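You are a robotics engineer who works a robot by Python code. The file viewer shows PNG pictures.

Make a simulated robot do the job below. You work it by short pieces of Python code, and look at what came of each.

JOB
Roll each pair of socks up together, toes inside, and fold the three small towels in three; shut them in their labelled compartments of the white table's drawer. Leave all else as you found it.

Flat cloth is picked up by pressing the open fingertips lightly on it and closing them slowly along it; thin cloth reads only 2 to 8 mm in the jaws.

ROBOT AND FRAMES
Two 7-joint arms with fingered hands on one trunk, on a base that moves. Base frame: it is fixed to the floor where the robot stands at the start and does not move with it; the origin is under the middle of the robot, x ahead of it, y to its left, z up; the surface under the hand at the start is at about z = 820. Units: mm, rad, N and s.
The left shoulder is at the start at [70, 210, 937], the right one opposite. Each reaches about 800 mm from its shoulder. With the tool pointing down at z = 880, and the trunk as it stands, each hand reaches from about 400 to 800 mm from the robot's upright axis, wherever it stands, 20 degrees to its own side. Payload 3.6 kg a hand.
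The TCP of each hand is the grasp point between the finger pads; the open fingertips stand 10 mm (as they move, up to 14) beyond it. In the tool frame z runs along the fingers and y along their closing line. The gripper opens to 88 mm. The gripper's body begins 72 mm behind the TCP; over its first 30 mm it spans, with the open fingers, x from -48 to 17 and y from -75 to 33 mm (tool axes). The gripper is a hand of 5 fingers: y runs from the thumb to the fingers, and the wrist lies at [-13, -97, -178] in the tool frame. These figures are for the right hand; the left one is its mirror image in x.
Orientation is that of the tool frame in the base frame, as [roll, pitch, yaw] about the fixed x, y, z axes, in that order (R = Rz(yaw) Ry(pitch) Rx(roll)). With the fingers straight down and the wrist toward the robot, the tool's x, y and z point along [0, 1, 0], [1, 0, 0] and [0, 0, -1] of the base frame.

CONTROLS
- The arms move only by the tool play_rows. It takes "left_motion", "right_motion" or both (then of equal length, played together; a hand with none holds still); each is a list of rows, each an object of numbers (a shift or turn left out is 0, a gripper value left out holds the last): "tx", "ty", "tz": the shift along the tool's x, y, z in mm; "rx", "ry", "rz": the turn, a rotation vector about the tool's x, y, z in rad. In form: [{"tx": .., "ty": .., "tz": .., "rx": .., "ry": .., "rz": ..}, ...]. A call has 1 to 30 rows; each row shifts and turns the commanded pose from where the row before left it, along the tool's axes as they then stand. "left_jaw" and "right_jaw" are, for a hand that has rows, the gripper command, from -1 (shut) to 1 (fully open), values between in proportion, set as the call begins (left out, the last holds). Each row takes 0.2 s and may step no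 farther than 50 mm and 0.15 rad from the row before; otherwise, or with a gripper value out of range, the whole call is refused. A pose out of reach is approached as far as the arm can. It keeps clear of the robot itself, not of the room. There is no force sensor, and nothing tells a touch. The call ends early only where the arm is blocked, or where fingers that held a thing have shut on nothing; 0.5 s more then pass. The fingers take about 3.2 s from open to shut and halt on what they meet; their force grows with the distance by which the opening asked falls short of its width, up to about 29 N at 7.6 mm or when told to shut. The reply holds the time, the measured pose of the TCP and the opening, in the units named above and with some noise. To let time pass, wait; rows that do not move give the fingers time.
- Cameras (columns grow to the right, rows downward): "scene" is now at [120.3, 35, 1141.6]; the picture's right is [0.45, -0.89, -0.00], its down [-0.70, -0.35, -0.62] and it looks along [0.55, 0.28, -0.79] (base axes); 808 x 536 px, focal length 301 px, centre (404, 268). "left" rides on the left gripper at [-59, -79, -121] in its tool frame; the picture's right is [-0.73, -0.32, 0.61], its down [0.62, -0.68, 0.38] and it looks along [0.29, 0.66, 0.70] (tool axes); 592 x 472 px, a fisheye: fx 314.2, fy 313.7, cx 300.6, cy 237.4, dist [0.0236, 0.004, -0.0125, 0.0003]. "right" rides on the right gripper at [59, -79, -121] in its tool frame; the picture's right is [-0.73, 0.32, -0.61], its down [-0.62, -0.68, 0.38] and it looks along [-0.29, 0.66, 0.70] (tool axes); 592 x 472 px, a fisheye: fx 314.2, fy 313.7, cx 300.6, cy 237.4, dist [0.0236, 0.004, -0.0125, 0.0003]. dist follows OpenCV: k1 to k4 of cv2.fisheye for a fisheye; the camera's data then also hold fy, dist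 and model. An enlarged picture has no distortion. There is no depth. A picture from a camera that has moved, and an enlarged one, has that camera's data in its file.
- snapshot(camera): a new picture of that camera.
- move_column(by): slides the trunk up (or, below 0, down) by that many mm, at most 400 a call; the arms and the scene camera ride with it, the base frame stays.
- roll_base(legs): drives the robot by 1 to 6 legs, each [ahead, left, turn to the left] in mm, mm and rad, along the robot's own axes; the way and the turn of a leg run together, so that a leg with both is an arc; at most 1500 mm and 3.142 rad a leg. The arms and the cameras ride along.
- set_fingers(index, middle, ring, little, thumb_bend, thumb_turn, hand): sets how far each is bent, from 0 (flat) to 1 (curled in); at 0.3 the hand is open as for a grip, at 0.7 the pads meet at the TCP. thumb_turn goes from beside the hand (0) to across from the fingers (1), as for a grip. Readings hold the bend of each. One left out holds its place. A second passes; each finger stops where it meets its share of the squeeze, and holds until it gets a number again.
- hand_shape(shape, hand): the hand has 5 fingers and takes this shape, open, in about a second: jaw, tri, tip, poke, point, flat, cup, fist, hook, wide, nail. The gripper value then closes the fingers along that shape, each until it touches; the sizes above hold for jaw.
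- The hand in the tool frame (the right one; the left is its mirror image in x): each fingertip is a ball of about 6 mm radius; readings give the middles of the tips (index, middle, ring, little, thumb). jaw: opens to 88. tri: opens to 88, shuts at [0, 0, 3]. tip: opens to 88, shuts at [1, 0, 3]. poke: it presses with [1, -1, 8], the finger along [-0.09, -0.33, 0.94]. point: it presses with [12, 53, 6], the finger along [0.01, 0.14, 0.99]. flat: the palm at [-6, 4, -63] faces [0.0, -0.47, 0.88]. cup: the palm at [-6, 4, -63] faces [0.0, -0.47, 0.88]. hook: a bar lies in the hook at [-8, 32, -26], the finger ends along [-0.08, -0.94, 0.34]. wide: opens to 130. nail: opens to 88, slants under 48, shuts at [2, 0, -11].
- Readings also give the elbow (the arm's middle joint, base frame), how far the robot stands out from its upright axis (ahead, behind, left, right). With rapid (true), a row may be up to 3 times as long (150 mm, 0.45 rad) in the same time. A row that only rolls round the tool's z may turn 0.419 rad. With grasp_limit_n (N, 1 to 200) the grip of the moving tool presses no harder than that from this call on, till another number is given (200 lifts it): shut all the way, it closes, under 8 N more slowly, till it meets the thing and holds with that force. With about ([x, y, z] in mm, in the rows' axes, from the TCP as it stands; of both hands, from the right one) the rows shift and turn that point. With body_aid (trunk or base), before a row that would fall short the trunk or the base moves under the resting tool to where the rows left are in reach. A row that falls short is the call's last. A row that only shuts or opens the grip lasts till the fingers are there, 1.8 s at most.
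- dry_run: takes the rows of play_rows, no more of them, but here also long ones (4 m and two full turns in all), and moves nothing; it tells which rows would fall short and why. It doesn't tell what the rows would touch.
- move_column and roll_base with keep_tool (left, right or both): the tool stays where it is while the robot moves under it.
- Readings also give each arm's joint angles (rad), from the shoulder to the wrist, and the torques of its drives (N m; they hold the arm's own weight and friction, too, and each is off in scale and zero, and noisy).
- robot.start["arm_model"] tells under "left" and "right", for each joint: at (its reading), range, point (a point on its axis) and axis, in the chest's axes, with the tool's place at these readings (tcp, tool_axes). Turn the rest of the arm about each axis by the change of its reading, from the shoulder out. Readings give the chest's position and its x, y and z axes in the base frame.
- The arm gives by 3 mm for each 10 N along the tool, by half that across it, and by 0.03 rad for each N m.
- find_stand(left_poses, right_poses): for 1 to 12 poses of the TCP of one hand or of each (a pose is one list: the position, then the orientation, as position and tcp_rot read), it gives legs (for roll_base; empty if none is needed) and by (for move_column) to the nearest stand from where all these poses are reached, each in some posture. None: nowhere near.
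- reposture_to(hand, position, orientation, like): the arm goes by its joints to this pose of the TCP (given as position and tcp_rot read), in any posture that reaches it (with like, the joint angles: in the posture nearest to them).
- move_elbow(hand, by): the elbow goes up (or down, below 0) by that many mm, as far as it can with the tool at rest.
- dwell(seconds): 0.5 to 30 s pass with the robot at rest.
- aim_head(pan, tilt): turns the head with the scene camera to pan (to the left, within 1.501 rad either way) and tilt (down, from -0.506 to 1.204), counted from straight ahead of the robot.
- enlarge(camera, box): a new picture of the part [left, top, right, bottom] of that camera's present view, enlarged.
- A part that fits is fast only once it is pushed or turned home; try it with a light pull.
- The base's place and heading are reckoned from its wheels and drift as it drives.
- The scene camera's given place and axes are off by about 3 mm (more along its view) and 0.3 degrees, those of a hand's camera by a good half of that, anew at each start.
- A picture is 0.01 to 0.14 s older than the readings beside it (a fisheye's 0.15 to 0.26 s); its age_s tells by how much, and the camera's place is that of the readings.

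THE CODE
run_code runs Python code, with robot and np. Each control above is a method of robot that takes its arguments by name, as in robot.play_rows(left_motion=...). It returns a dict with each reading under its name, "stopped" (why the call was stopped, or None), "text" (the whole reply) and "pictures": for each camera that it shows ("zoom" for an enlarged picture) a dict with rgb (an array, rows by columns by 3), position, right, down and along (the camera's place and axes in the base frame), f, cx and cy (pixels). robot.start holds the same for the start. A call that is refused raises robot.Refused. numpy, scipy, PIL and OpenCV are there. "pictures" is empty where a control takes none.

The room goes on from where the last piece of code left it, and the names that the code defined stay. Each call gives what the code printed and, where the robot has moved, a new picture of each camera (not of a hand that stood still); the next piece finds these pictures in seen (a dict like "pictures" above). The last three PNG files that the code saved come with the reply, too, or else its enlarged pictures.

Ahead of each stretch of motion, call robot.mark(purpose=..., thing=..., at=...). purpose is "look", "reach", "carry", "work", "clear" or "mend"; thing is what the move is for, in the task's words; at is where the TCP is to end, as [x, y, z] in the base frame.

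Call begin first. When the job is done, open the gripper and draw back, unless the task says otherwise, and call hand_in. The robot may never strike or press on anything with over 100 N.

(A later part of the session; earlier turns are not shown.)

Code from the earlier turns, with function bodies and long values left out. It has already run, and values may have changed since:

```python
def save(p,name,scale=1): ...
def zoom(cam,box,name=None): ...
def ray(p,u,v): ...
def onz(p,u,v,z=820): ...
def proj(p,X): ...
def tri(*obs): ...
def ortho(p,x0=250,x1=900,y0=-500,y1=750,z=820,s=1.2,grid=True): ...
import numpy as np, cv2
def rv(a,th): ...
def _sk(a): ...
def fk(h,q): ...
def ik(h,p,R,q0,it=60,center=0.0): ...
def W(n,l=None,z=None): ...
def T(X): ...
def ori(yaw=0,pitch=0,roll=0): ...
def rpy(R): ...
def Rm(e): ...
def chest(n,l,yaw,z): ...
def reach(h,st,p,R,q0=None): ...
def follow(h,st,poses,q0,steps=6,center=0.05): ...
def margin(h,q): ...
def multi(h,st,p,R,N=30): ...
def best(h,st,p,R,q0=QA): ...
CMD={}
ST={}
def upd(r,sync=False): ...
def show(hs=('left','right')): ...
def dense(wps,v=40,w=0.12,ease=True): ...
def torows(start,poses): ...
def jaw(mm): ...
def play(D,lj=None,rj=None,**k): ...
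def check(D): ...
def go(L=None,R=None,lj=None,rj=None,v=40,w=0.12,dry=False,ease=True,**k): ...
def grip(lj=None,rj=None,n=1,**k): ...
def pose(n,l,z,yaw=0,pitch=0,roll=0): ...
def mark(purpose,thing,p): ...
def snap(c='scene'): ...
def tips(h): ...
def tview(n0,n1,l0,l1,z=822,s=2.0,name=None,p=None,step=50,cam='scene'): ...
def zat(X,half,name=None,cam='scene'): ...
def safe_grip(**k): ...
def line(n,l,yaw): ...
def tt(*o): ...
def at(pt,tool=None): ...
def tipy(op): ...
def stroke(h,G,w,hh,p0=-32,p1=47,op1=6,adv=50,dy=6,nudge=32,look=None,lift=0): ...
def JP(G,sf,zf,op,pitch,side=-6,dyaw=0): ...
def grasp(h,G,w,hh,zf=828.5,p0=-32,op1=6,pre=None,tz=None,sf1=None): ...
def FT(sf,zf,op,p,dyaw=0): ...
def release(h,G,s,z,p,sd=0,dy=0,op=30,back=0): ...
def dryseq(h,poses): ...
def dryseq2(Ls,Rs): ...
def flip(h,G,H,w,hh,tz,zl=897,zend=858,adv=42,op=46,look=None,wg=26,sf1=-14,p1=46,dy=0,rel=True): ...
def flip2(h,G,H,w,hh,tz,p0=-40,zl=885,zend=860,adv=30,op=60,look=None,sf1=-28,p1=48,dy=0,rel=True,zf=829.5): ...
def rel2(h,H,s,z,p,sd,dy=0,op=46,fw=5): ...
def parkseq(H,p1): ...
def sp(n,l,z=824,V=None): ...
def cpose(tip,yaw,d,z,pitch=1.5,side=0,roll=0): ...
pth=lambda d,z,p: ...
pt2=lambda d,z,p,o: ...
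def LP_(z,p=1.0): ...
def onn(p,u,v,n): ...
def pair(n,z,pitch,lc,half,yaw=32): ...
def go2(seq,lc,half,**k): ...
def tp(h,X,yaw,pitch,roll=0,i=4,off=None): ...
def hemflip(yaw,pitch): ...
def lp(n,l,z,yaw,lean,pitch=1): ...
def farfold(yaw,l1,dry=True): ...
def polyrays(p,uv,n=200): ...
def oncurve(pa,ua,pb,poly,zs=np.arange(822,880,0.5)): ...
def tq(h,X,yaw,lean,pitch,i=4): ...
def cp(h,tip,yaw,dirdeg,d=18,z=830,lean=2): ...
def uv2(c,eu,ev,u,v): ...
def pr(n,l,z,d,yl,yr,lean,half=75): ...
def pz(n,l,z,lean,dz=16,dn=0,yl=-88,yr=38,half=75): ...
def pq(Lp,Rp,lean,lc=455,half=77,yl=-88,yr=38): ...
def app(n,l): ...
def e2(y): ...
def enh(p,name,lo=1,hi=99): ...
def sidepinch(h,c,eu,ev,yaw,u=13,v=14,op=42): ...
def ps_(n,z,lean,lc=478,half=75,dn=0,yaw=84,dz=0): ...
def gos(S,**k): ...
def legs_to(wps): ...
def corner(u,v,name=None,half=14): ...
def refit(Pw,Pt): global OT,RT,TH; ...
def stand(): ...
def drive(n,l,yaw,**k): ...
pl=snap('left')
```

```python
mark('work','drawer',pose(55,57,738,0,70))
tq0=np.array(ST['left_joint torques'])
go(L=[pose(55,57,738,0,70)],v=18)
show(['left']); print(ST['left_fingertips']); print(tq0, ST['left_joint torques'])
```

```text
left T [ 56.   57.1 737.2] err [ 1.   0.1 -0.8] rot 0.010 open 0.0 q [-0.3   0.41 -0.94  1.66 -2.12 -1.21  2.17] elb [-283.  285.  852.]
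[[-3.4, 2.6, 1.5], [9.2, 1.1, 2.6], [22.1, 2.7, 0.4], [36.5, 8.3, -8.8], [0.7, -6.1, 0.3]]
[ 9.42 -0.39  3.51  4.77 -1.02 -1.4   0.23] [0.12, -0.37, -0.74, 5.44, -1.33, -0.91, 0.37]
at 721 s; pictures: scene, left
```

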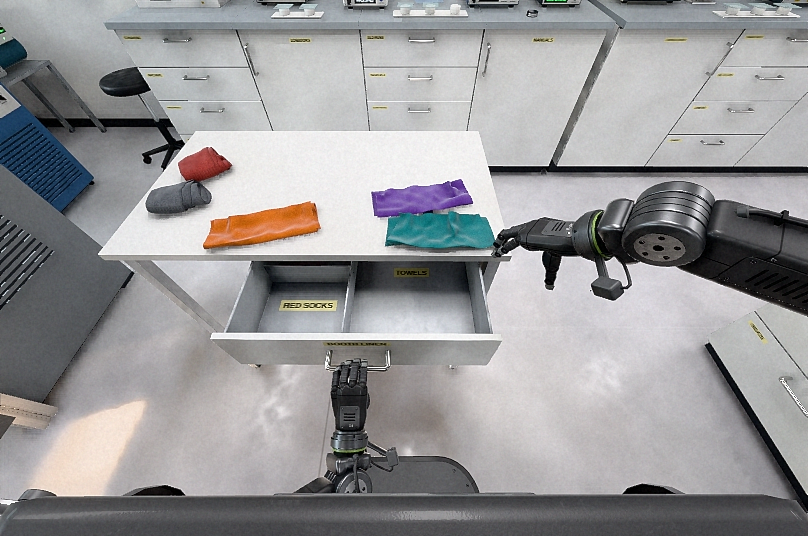

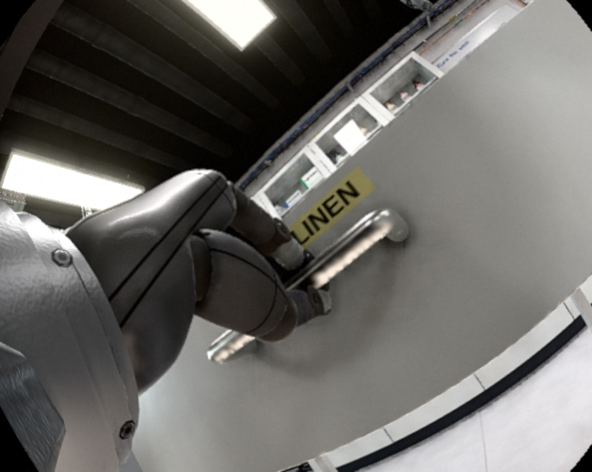

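```python
za=zoom('scene',[200,240,380,360],'za.png'); zb=zoom('scene',[335,240,515,360],'zb.png'); pr=snap('right'); save(pr,'pr.png')
print(ST['stands out'], stand(), ST['trunk travel left (down, up)'])
```

```text
[500.0, 270.0, 390.0, 570.0] (-281.7, -26.8, 0.32, 1134.3) [-670.0, 270.0]
at 721 s; pictures: za.png, zb.png, pr.png
```

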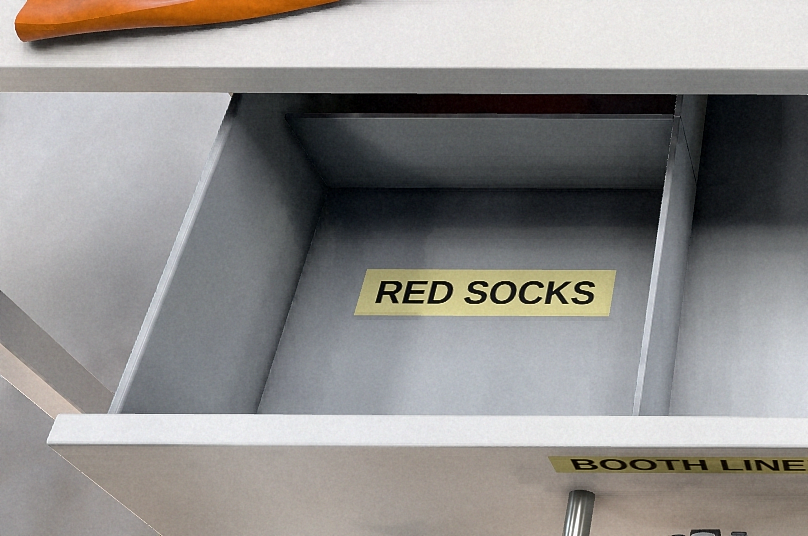

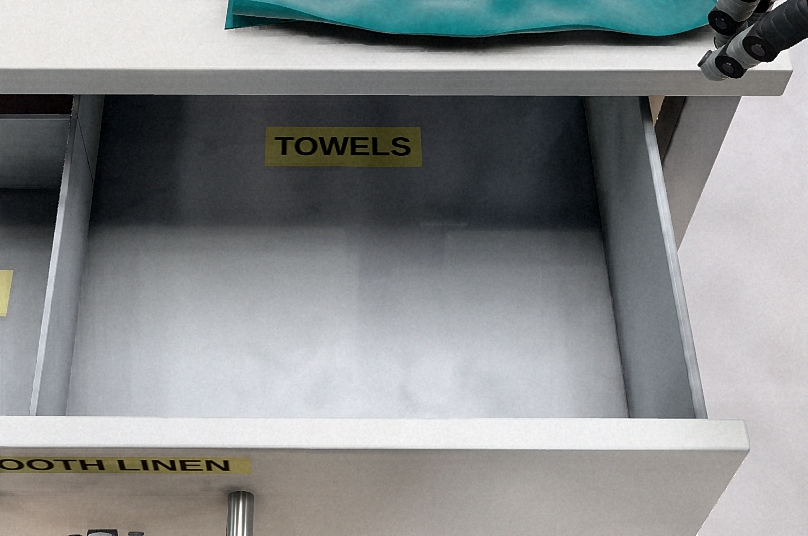

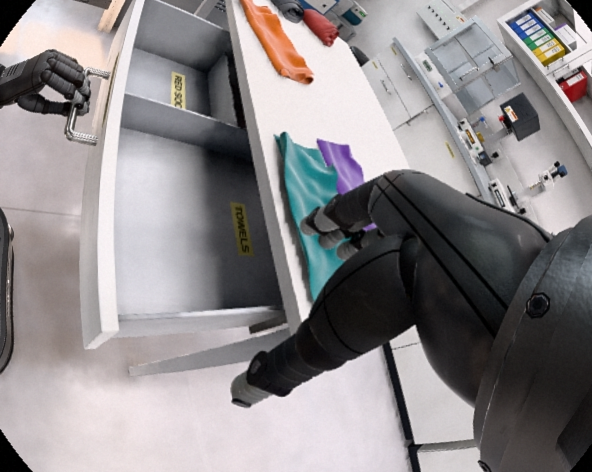

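```python
zr1=zoom('right',[90,0,270,180],'zr1.png'); zr2=zoom('right',[70,150,300,380],'zr2.png')
```

```text
at 721 s; pictures: zr1.png, zr2.png
```

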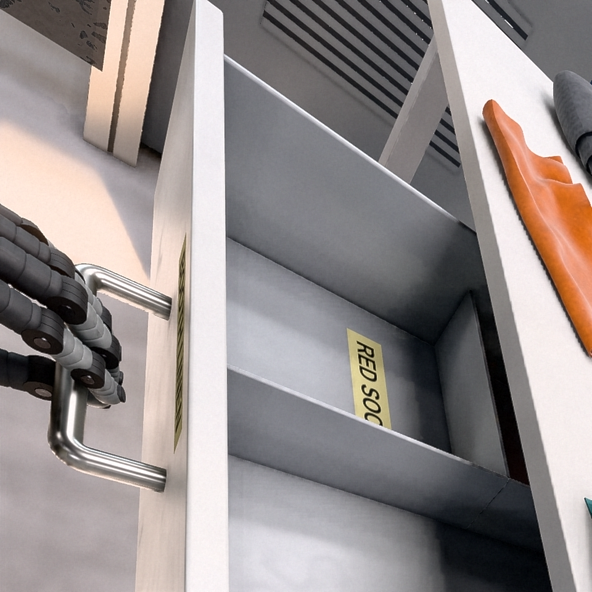

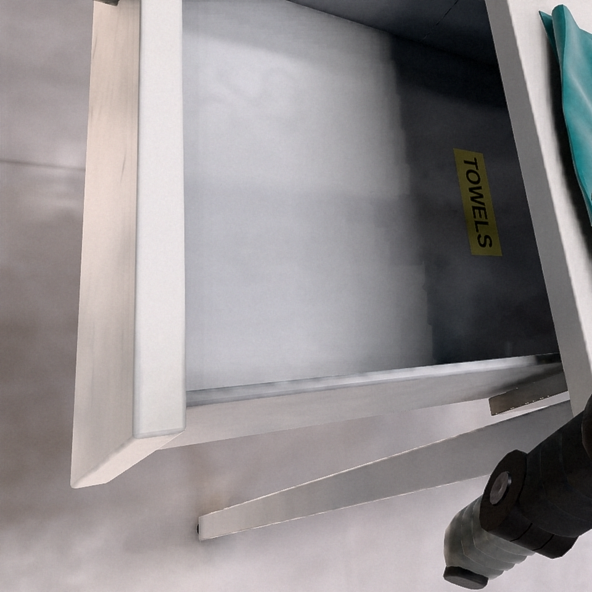

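```python
print('red label near-left',tt((za,354,316),(zr1,347,328)))
print('red label far-left',tt((za,368,269),(zr1,381,344)))
print('towel label near-left',tt((zb,265,167),(zr2,453,148)),'near-right',tt((zb,422,167),(zr2,472,255)),'far-right',tt((zb,421,127),(zr2,501,256)))
print('floor corner left/divider',tt((za,326,187),(zr1,434,344)))
print('divider top left',tt((za,285,117),(zr1,470,291)),'divider top right',tt((za,675,117),(zr1,508,478)))
print('front top right outer',tt((zb,749,450),(zr2,134,438)),'inner',tt((zb,744,421),(zr2,185,430)))
zf=672
for nm,p,u,v in [('L wall floor',za,258,412),('L wall floor2',za,326,187),('div floor',za,668,414),('div floor R',zb,66,414),('div floor R2',zb,104,97),('R wall floor',zb,628,416),('R wall floor2',zb,584,98)]:
    print(nm,[T(onz(p,u,v,z)).round(1) for z in (668,675)])
for nm,p,u,v in [('L wall top',za,114,412),('L wall top',za,234,95),('div top',za,636,414),('div top2',za,680,97),('R top',zb,702,417),('R top2',zb,644,98)]:
    print(nm,[T(onz(p,u,v,z)).round(1) for z in (730,750,770)])
```

```text
red label near-left (array([219.5, 294.8, 659.3]), [0.2, 0.2])
red label far-left (array([249.2, 293.7, 661.1]), [0.5, 0.5])
towel label near-left (array([323.3,   3.9, 661.5]), [0.7, 0.7]) near-right (array([324.2, -92.8, 661. ]), [0.8, 0.8]) far-right (array([352.7, -93.2, 662.7]), [1.6, 1.6])
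floor corner left/divider (array([307.2, 334.3, 660.1]), [0.9, 0.9])
divider top left (array([309.9, 335. , 727.1]), [0.7, 0.7]) divider top right (array([308.8, 111.4, 730.1]), [0.8, 0.8])
front top right outer (array([  83.5, -213.8,  793.2]), [0.0, 0.0]) inner (array([  97. , -213.9,  793.7]), [0.4, 0.4])
L wall floor [array([156.3, 327.3, 668. ]), array([153. , 323.6, 675. ])]
L wall floor2 [array([302.8, 330.3, 668. ]), array([298. , 326.5, 675. ])]
div floor [array([156.5, 106.7, 668. ]), array([153.2, 105.3, 675. ])]
div floor R [array([156.5, 106.2, 668. ]), array([153.2, 104.8, 675. ])]
div floor R2 [array([373.3, 107.2, 668. ]), array([367.8, 105.8, 675. ])]
R wall floor [array([ 157.2, -195.5,  668. ]), array([ 153.9, -193.7,  675. ])]
R wall floor2 [array([ 374.3, -197.2,  668. ]), array([ 368.8, -195.4,  675. ])]
L wall top [array([127.1, 364.7, 730. ]), array([117.8, 351.8, 750. ]), array([108.5, 338.9, 770. ])]
L wall top [array([324.3, 367.5, 730. ]), array([308.5, 354.5, 750. ]), array([292.8, 341.5, 770. ])]
div top [array([127.6, 109.9, 730. ]), array([118.3, 105.4, 750. ]), array([109. , 100.8, 770. ])]
div top2 [array([324.4, 110.3, 730. ]), array([308.6, 105.7, 750. ]), array([292.8, 101.2, 770. ])]
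R top [array([ 128. , -215.8,  730. ]), array([ 118.7, -209.6,  750. ]), array([ 109.4, -203.4,  770. ])]
R top2 [array([ 325.6, -216. ,  730. ]), array([ 309.8, -209.7,  750. ]), array([ 294. , -203.5,  770. ])]
at 721 s; pictures: none, as the robot has not moved
```

```python
mark('work','drawer',pose(-90,57,738,0,70))
c0=CMD['left']
drive(-395,-27,0,keep_tool='left')
print(stand()); show(['left'])
CMD['left']=pose(*T(CMD['left'][0])[:1],57,738,0,70) if False else CMD['left']
print(robot.dry_run(left_motion=torows(CMD['left'],[pose(n,57,738,0,70) for n in (-45,-70,-100,-130,-160)]))['text'].split('\n')[0][:300])
```

```text
(-398.5, -31.8, 0.32, 1134.3)
left T [ 51.3  57.3 737.1] err [0. 0. 0.] rot 0.000 open 0.0 q [-0.06  0.34 -0.88  1.51 -2.   -1.06  2.2 ] elb [-327.  264.  837.]
every row is in reach
at 724 s; pictures: scene, right, left
```

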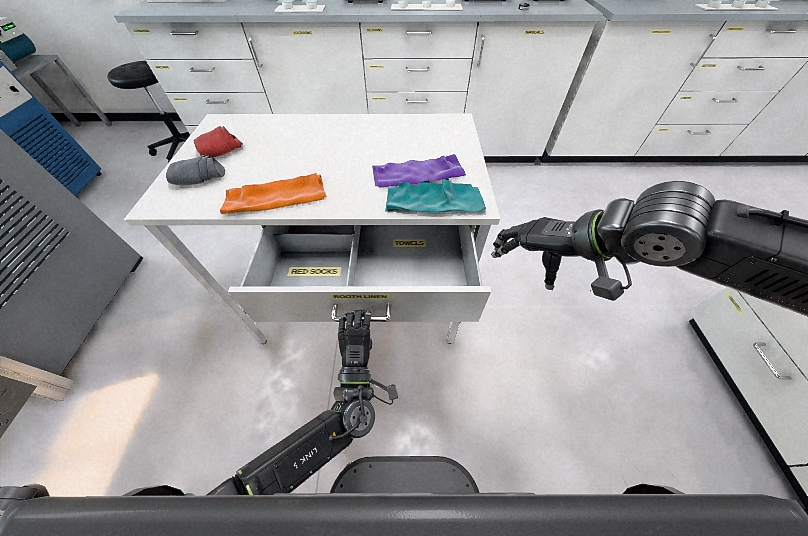

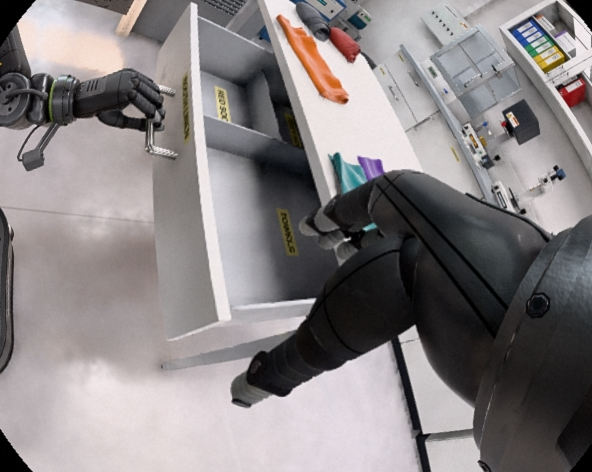

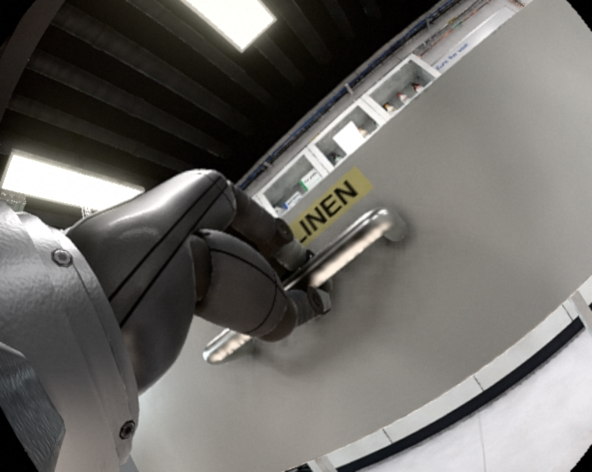

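```python
n=-35
go(L=[pose(n,57,738,0,70)],v=16)
while True:
    e=T(ST['left_position'])[0]-n
    print(n,round(e,1),ST['left_opening'],ST['left_joint torques'][0],ST['left_fingertips'][1])
    if e>3 or n<=-140: break
    n-=15; go(L=[pose(n,57,738,0,70)],v=8,ease=False)
show(['left'])
```

```text
-35 1.7 0.0 1.36 [8.0, -1.5, 0.7]
-50 1.4 0.0 0.51 [8.0, -1.5, 0.7]
-65 1.7 0.0 -0.19 [8.0, -1.5, 0.7]
-80 1.9 0.0 -1.16 [8.0, -1.5, 0.7]
-95 1.4 0.0 -1.71 [8.0, -1.5, 0.7]
-110 1.7 0.0 -2.03 [8.0, -1.5, 0.7]
-125 1.8 0.0 -2.85 [8.0, -1.5, 0.7]
-140 2.7 0.0 -3.08 [8.0, -1.5, 0.7]
left T [-137.3   57.6  736.8] err [ 2.7  0.6 -1.2] rot 0.009 open 0.0 q [-0.52  0.4  -0.88  1.68 -2.32 -1.27  2.24] elb [-458.  282.  874.]
at 732 s; pictures: scene, left
```

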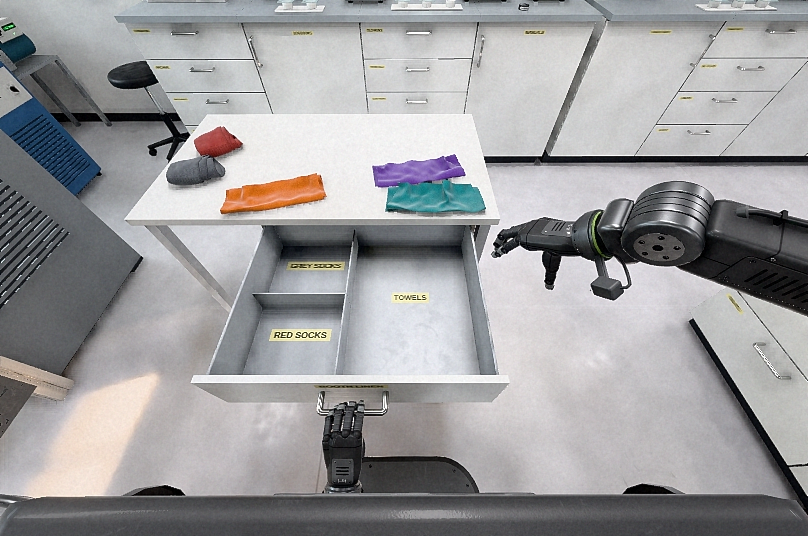

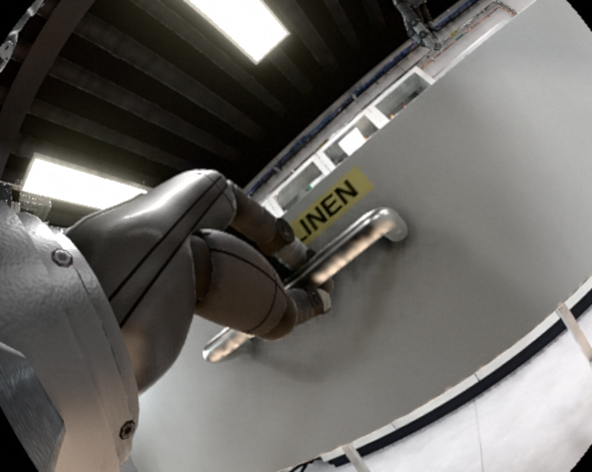

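```python
c1=corner(125,220,'c1.png'); c2=corner(499,220,'c2.png'); zd=zoom('scene',[180,200,520,426],'zd.png')
```

```text
at 732 s; pictures: c1.png, c2.png, zd.png
```

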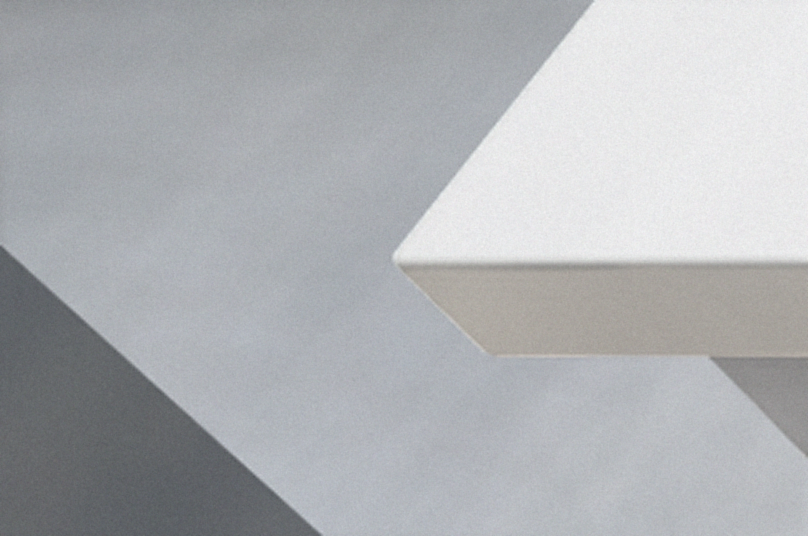

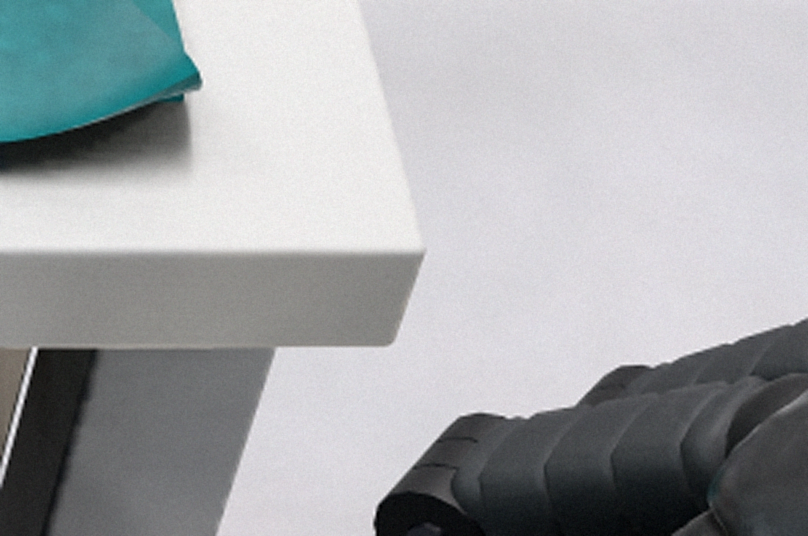

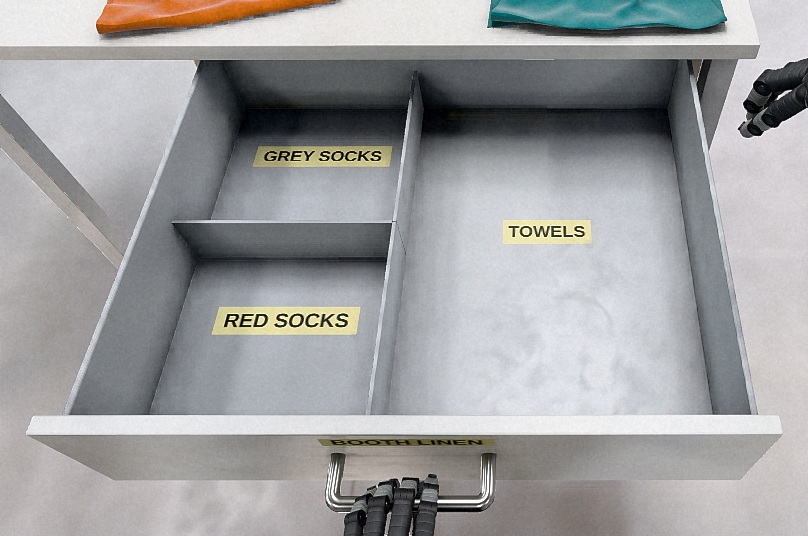

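```python
Pw=[onz(c1,390,263,820.5),onz(c2,426,252,820.5)]
print([T(p).round(1) for p in Pw])
refit(Pw,[(275,657),(275,-261)])
print(stand()); show()
for nm,u,v,z in [('back-left towel floor',424,109,661),('back-right',668,109,661),('R wall floor near',712,414,661),('div floor near',388,414,661),('cross div floor L',198,258,661),('cross div floor R',386,258,661),('grey back-left',246,108,661),('L floor near',150,414,661),('front inner L',32,416,793.5),('front inner R',779,416,793.5),('front outer R',782,434,793.5),('cross top L',172,222,729),('cross top R',392,222,729),('R wall top',752,414,779),('R wall top',689,62,779)]:
    print(nm,T(onz(zd,u,v,z)).round(1))
tview(230,560,-300,480,s=1.6,name='tv.png',z=826)
zt=zoom('scene',[362,145,497,235],'zt.png')
```

```text
[array([267.5, 660.5, 820.5]), array([ 272.2, -263.3,  820.5])]
TH 2.8375307144448434 OT [1122.8   88.1    0. ] res [[0.0, 2.9], [-0.0, -2.9]]
(-394.4, -28.9, 0.03, 1134.6)
left T [-132.8   59.1  736.8] err [ 2.7  0.6 -1.2] rot 0.009 open 0.0 q [-0.52  0.4  -0.88  1.68 -2.32 -1.27  2.24] elb [-452.  285.  874.]
right T [  36.  -223.1  933.7] err [0.2 0.1 0.1] rot 0.000 open 86.5 q [ 1.4   1.34 -1.5   2.3   1.32 -0.82  0.14] elb [-227. -528. 1120.]
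back-left towel floor [328.2 109.  661. ]
back-right [ 327.4 -198.1  661. ]
R wall floor near [ -52.2 -194.9  661. ]
div floor near [-51.5 108.9 661. ]
cross div floor L [115.4 333.7 661. ]
cross div floor R [114.9 130.9 661. ]
grey back-left [330.4 333.5 661. ]
L floor near [-51.  332.1 661. ]
front inner L [-94.6 350.3 793.5]
front inner R [ -95.9 -212.   793.5]
front outer R [-109.  -211.5  793.5]
cross top L [118.2 335.2 729. ]
cross top R [117.7 114.1 729. ]
R wall top [ -89.7 -196.4  779. ]
R wall top [ 292.2 -199.2  779. ]
at 732 s; pictures: tv.png, zt.png
```

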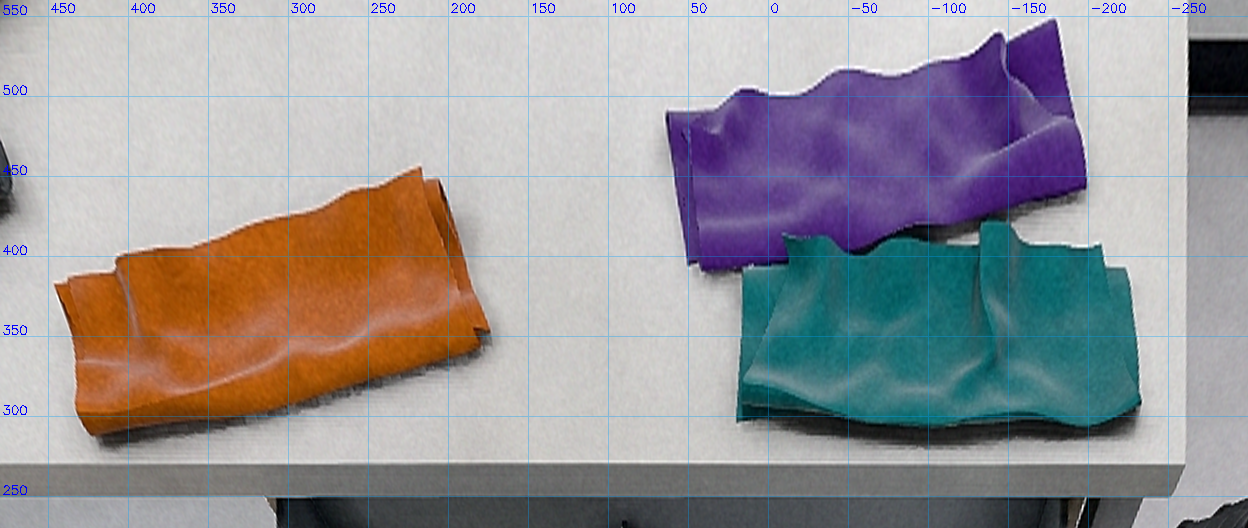

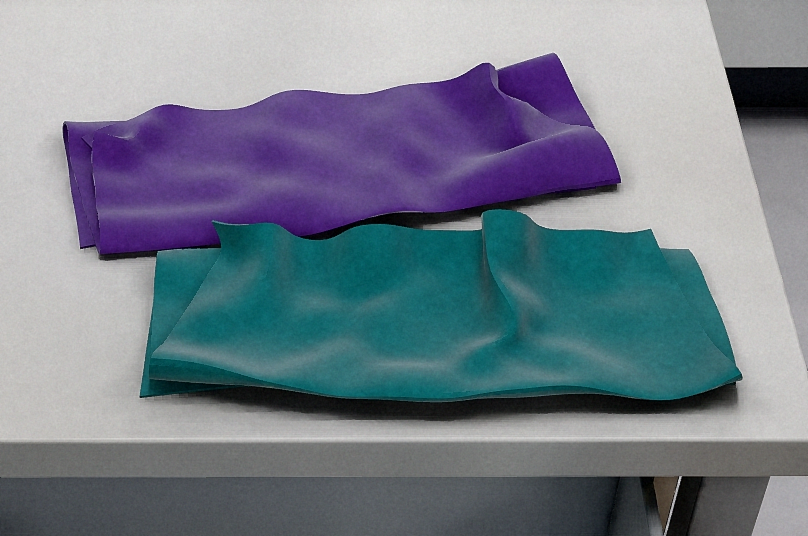

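```python
print(ST['left_bend'],ST['right_bend'])
Ls=[pose(-157,62,742,0,68),pose(-158,75,790,0,58),pose(-125,85,850,-3,45),pose(30,60,900,-8,35),pose(170,-25,900,-8,30)]
R0=CMD['right']
Rs=[R0,R0,R0,pose(110,-215,925,28,15),pose(170,-190,900,8,30)]
print(dryseq2(Ls,Rs))
def two(n,lc,z,p,half=80,yaw=8,dn=0):
    return pose(n+dn,lc+half,z,-yaw,p),pose(n-dn,lc-half,z,yaw,p)
for seq in [[(170,-107,900,30),(320,-107,831,30),(275,-44,831,45),(230,-44,850,45),(230,-44,750,30),(200,-44,678,5),(20,-44,678,0)]]:
    P=[two(*a) for a in seq]
    print(dryseq2(Ls+[p[0] for p in P],Rs+[p[1] for p in P]))
```

```text
[0.71, 0.73, 0.72, 0.7, 0.69, 1.0] [0.31, 0.3, 0.3, 0.3, 0.3, 0.97]
left hand would fall short: row 4, 5 (row 4: joint 4 at its end (1 is at the shoulder); short by 165.0 mm and 0.192 rad; another posture of the arm reaches the last pose; with body_aid the robot looks for a place from which the ro
left hand would fall short: row 4, 5 (row 4: joint 4 at its end (1 is at the shoulder); short by 165.0 mm and 0.192 rad; another posture of the arm reaches the last pose; with body_aid the robot looks for a place from which the ro
at 732 s; pictures: scene
```

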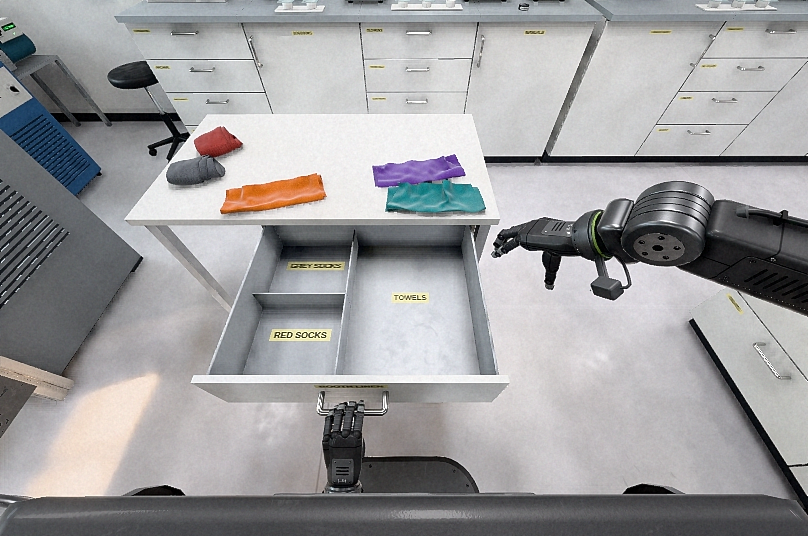

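```python
Ls=[pose(-157,62,742,0,68),pose(-158,62,790,0,62),pose(-130,55,855,-2,55),pose(30,30,865,-6,50),pose(170,-25,880,-8,40)]
Rs=[R0,R0,R0,pose(110,-215,920,28,20),pose(170,-190,880,8,40)]
print(dryseq2(Ls,Rs))
for seq in [[(320,-107,831,40),(275,-44,831,45),(230,-44,850,45),(230,-44,750,30),(200,-44,678,5),(20,-44,678,0)]]:
    P=[two(*a) for a in seq]
    print(dryseq2(Ls+[p[0] for p in P],Rs+[p[1] for p in P]))
```

```text
every row is in reach
every row is in reach
at 732 s; pictures: scene
```

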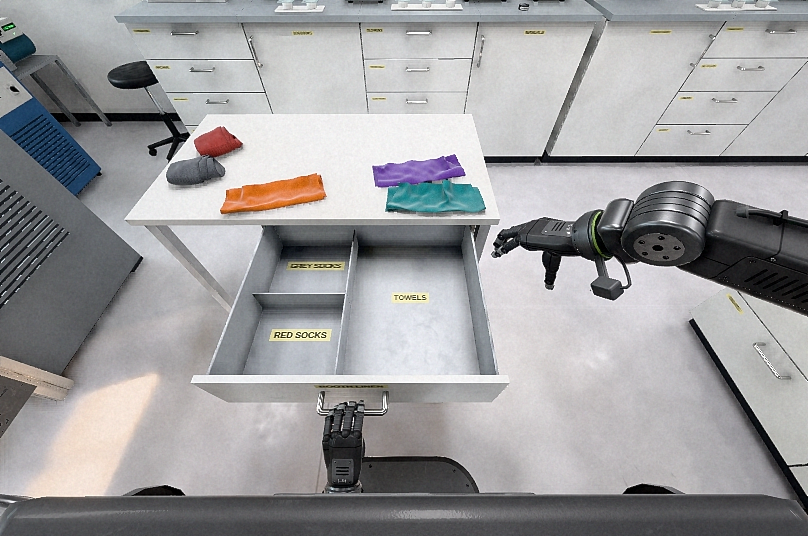

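```python
mark('clear','drawer handle',Ls[2])
safe_grip(lj=48,grasp_limit_n=12)
print(ST['left_opening'])
go(L=Ls[:3],v=[16,30,40],w=0.13)
mark('reach','teal towel',Ls[-1])
go(L=Ls[3:],R=Rs[3:],v=45,w=0.13)
show()
```

```text
47.7
left T [169.9 -25.5 879.8] err [-0.1 -0.5 -0.2] rot 0.004 open 48.3 q [ 0.36  0.2  -0.78  1.91 -0.52 -1.    0.86] elb [-196.  225.  856.]
right T [ 169.8 -189.4  880.9] err [-0.2  0.6  0.9] rot 0.004 open 86.5 q [ 0.81  0.96 -1.28  2.08 -0.34 -0.94  1.53] elb [-174. -471. 1002.]
at 739 s; pictures: scene, right, left
```

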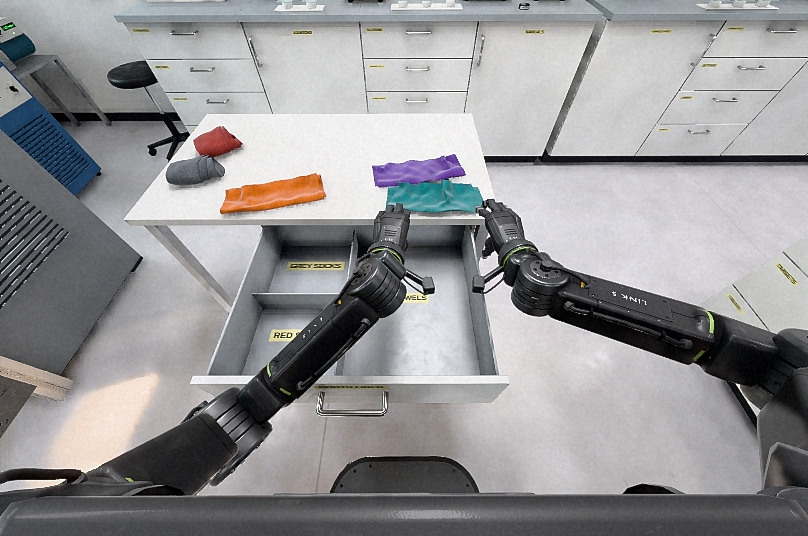

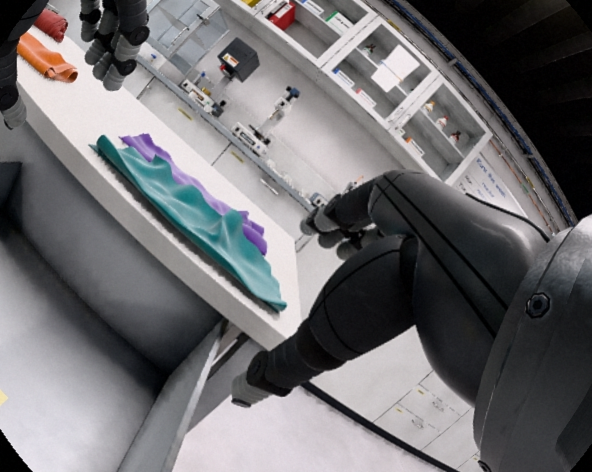

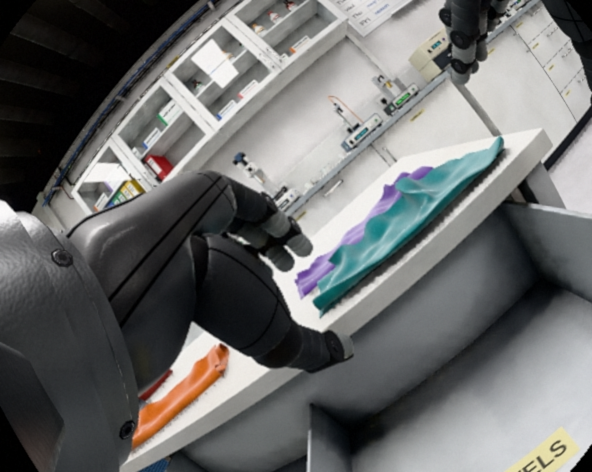

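```python
upd(robot.move_elbow(hand='left',by=150))
for h in ('left','right'):
    upd(robot.set_fingers(index=0.68,middle=0.68,ring=0.68,little=0.68,thumb_bend=0.05,thumb_turn=1.0,hand=h))
show()
for h in ('left','right'): print(ST[h+'_bend'],ST[h+'_fingertips'],ST[h+'_opening']); print(tips(h))
zl=zoom('left',[290,110,560,380],'zl.png'); zr=zoom('right',[60,100,320,360],'zr.png')
```

```text
left T [170.  -25.5 879.3] err [ 0.  -0.5 -0.7] rot 0.003 open 59.0 q [ 1.12  0.47 -1.67  1.91 -0.28 -1.33  1.66] elb [ -65.  298. 1008.]
right T [ 169.8 -189.2  881.2] err [-0.2  0.8  1.2] rot 0.004 open 80.0 q [ 0.81  0.96 -1.28  2.08 -0.34 -0.94  1.53] elb [-174. -471. 1002.]
[0.67, 0.68, 0.68, 0.68, 0.0, 0.97] [[-4.7, 7.6, 4.0], [8.9, 8.7, 3.1], [23.8, 8.9, -0.1], [35.3, 10.1, -10.8], [-1.0, -65.6, -6.0]] 59.0
[[177.66 -31.33 881.13]
 [179.84 -17.91 882.54]
 [180.06  -2.89 885.13]
 [175.78   9.33 894.1 ]
 [116.37 -18.79 841.65]]
[0.46, 0.43, 0.46, 0.47, 0.03, 0.97] [[7.1, 30.3, 5.6], [-11.1, 34.9, 5.4], [-26.1, 31.9, 3.1], [-40.3, 32.4, -9.4], [1.1, -64.1, -4.8]] 80.0
[[ 195.42 -178.38  896.29]
 [ 201.33 -195.93  899.39]
 [ 199.68 -211.31  899.24]
 [ 194.12 -226.44  909.16]
 [ 117.84 -195.37  843.86]]
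at 743 s; pictures: scene, right, left, zl.png, zr.png
```

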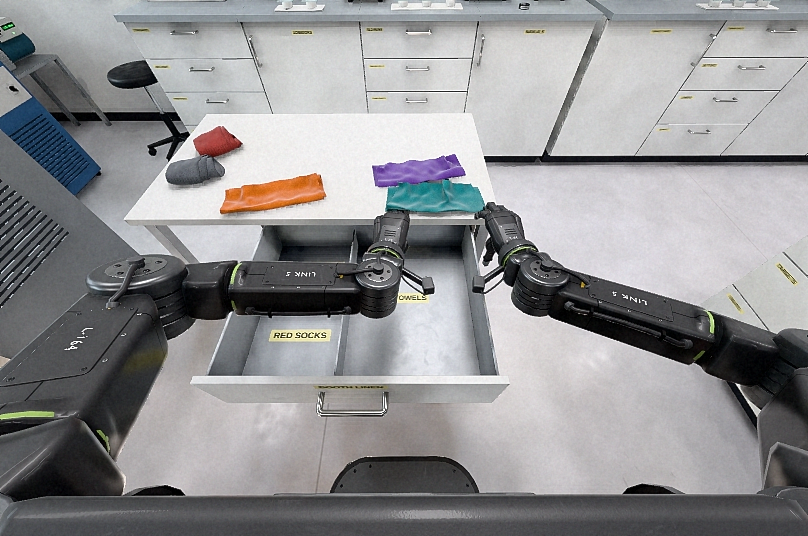

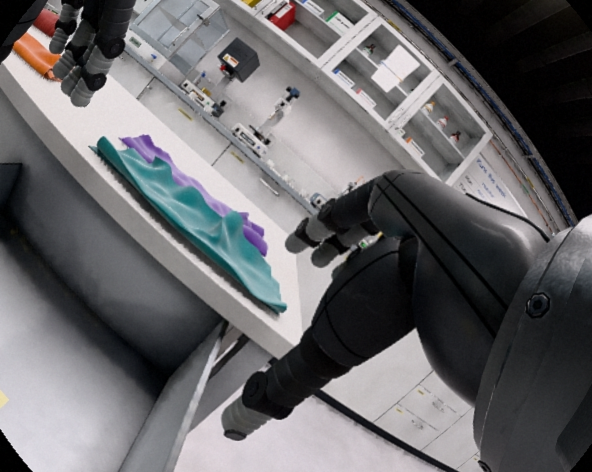

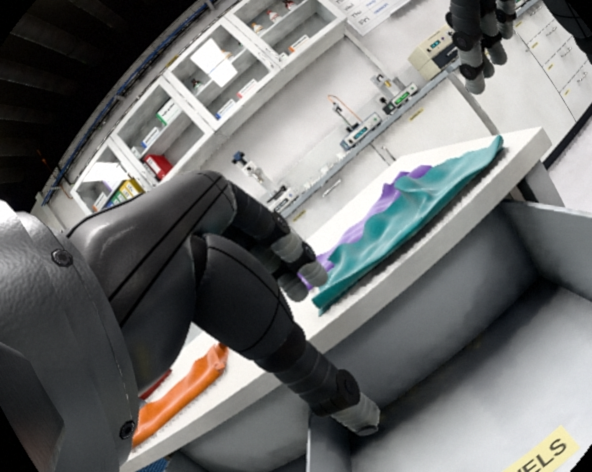

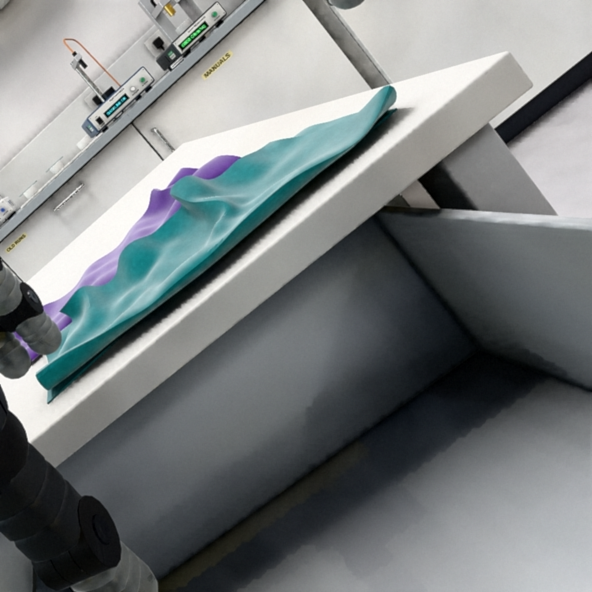

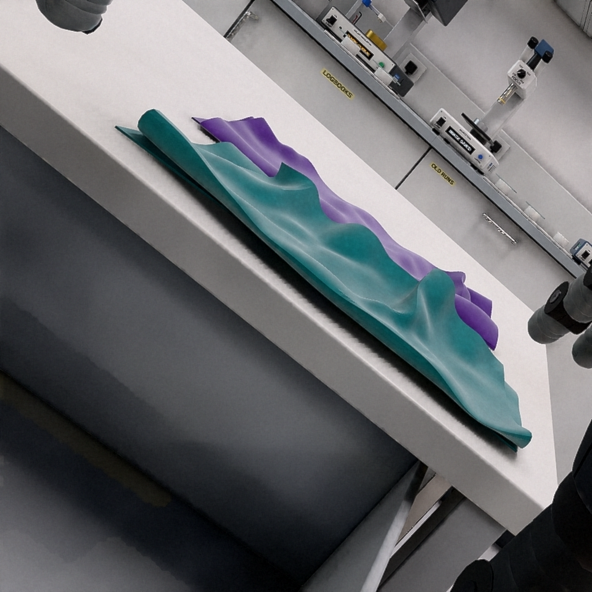

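```python
print('bottom hem L',tt((zl,48,404),(zr,115,127)),'bottom hem R',tt((zl,396,108),(zr,517,452)))
print('fold L',tt((zl,37,378),(zr,139,124)),'fold R',tt((zl,395,92),(zr,531,441)))
print('table corner',tt((zl,510,52),(zr,549,500)))
r=robot.dry_run(right_motion=[{'tx':0}]); print(r['text']); print([k for k in r.keys()])
r=robot.snapshot(camera='right'); print([k for k in r.keys()]); print(r['text'][:1500])
```

```text
bottom hem L (array([285.9,  13.8, 825. ]), [1.2, 1.2]) bottom hem R (array([ 301.8, -230.5,  822.7]), [2.0, 2.0])
fold L (array([288.4,   8.4, 836.2]), [4.9, 4.9]) fold R (array([ 295.2, -230.3,  833.3]), [0.6, 0.6])
table corner (array([ 242.4, -239.5,  834.1]), [0.7, 0.7])
every row is in reach
right fingertips at the last pose, as now bent (base frame): [[990.0, 317.0, 896.0], [990.0, 335.0, 900.0], [996.0, 349.0, 899.0], [1006.0, 362.0, 909.0], [1069.0, 309.0, 844.0]]
['stopped', 'text', 'every row is in reach', 'right fingertips at the last pose, as now bent (base frame)', 'pictures']
['stopped', 'text', 'taken', 'pictures']
taken
at 743 s; pictures: scene
```

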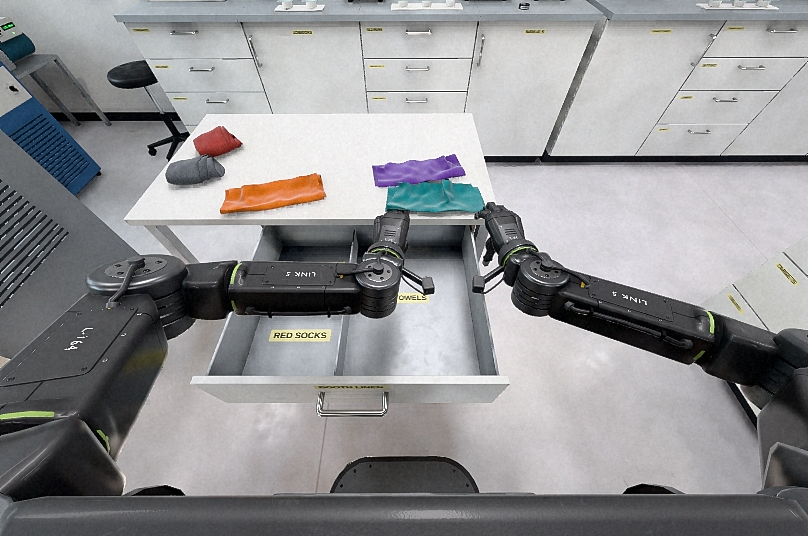

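```python
def ft(h,n,l,z,p,yaw):
    R=ori(yaw,p); o=np.array([2.0 if h=='left' else -2.0,8,3.5]); return (W(n,l,z)-R@o,R)
def ft2(n,lc,z,p,half=80,yaw=8,rot=0):
    a=np.radians(rot); dn=-half*np.sin(a); dl=half*np.cos(a)
    return ft('left',n+dn,lc+dl,z,p,rot-yaw),ft('right',n-dn,lc-dl,z,p,rot+yaw)
def go2(S,**k):
    P=[ft2(*a) for a in S]; return go(L=[p[0] for p in P],R=[p[1] for p in P],**k)
def dry2(S):
    P=[ft2(*a) for a in S]; return dryseq2([p[0] for p in P],[p[1] for p in P])
print(dry2([(318,-107,862,30),(320,-107,827,30),(305,-100,827,32),(277,-44,827,45),(230,-44,850,45),(245,-44,750,33),(210,-44,675,5)]))
mark('reach','teal towel',ft2(320,-107,827,30)[1])
go2([(316,-107,862,30)],grasp_limit_n=12,v=35)
upd(robot.set_fingers(index=0.68,middle=0.68,ring=0.68,little=0.68,hand='right'))
show()
for h in ('left','right'): print(ST[h+'_bend'],ST[h+'_fingertips'],ST[h+'_opening']); print(tips(h))
```

```text
every row is in reach
left T [307.3 -28.3 860.5] err [ 0.1 -0.6 -0.5] rot 0.003 open 59.0 q [ 1.25  0.27 -1.62  1.26  0.08 -0.86  1.52] elb [ -35.  238. 1038.]
right T [ 307.1 -185.   862.1] err [-0.1  1.2  1.1] rot 0.002 open 56.3 q [ 1.09  0.66 -1.36  1.45  0.12 -0.66  1.26] elb [ -91. -402. 1019.]
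[0.67, 0.68, 0.68, 0.68, 0.0, 0.97] [[-4.7, 7.6, 4.0], [8.9, 8.7, 3.1], [23.8, 8.9, -0.1], [35.3, 10.1, -10.8], [-1.0, -65.6, -6.0]] 59.0
[[315.1  -34.19 860.85]
 [317.51 -20.79 862.14]
 [318.19  -5.83 864.97]
 [315.55   6.19 874.8 ]
 [247.89 -20.99 832.9 ]]
[0.69, 0.68, 0.68, 0.67, 0.1, 0.95] [[5.6, 8.3, 3.5], [-8.8, 8.5, 2.9], [-23.6, 9.7, -0.9], [-36.4, 10.6, -10.0], [1.7, -64.1, -3.7]] 56.3
[[ 315.11 -178.17  863.22]
 [ 317.02 -192.44  863.84]
 [ 318.26 -207.22  867.73]
 [ 316.34 -220.42  876.06]
 [ 250.03 -191.41  833.25]]
at 746 s; pictures: scene, right, left
```

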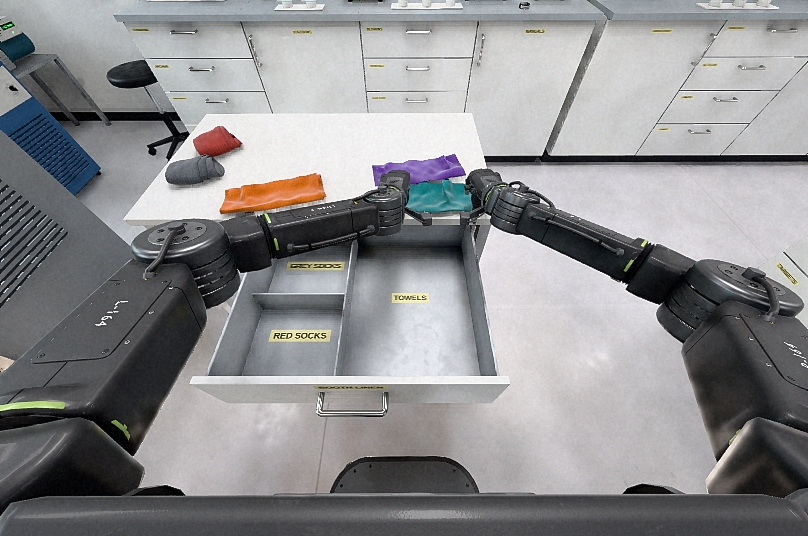

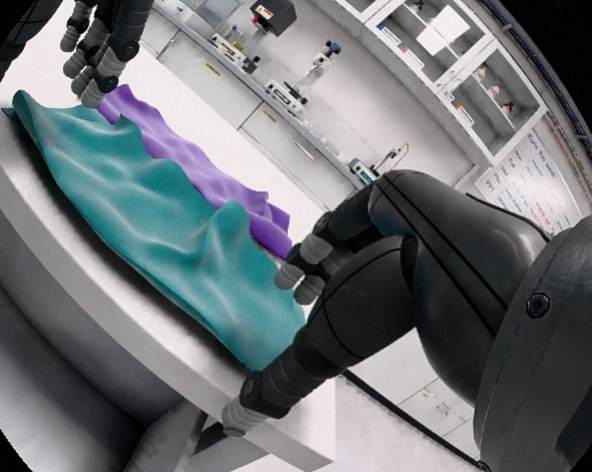

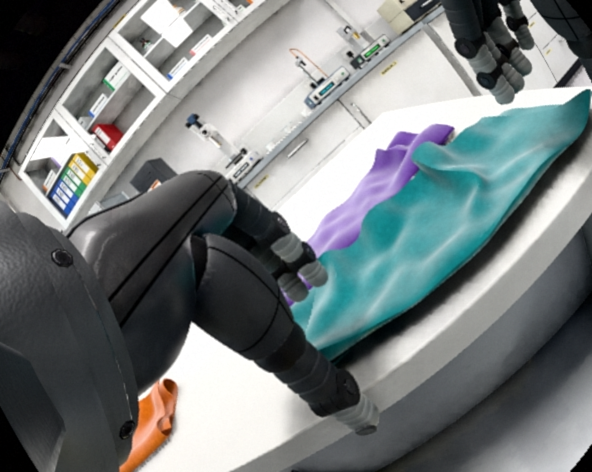

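```python
from PIL import Image, ImageDraw
def overlay(p,lines,name,sc=2):
    im=Image.fromarray(np.asarray(p['rgb']).astype('uint8')); im=im.resize((im.width*sc,im.height*sc),Image.BICUBIC); d=ImageDraw.Draw(im)
    for (a,b,col) in lines:
        P=np.array([W(np.array(a)+(np.array(b,float)-a)*t) for t in np.linspace(0,1,40)]); uv=proj(p,P)*sc
        for u,v in uv: d.ellipse([u-1.2,v-1.2,u+1.2,v+1.2],fill=col)
    im.save(name)
Ln=[((275,-261,820.5),(275,100,820.5),'red'),((275,-261,795.5),(275,100,795.5),'red'),((295,-230,828),(295,15,828),'yellow'),((-95,-197,779),(300,-197,779),'blue')]
overlay(snap('left'),Ln,'ol.png'); overlay(snap('right'),Ln,'or.png')
```

```text
at 746 s; pictures: ol.png, or.png
```

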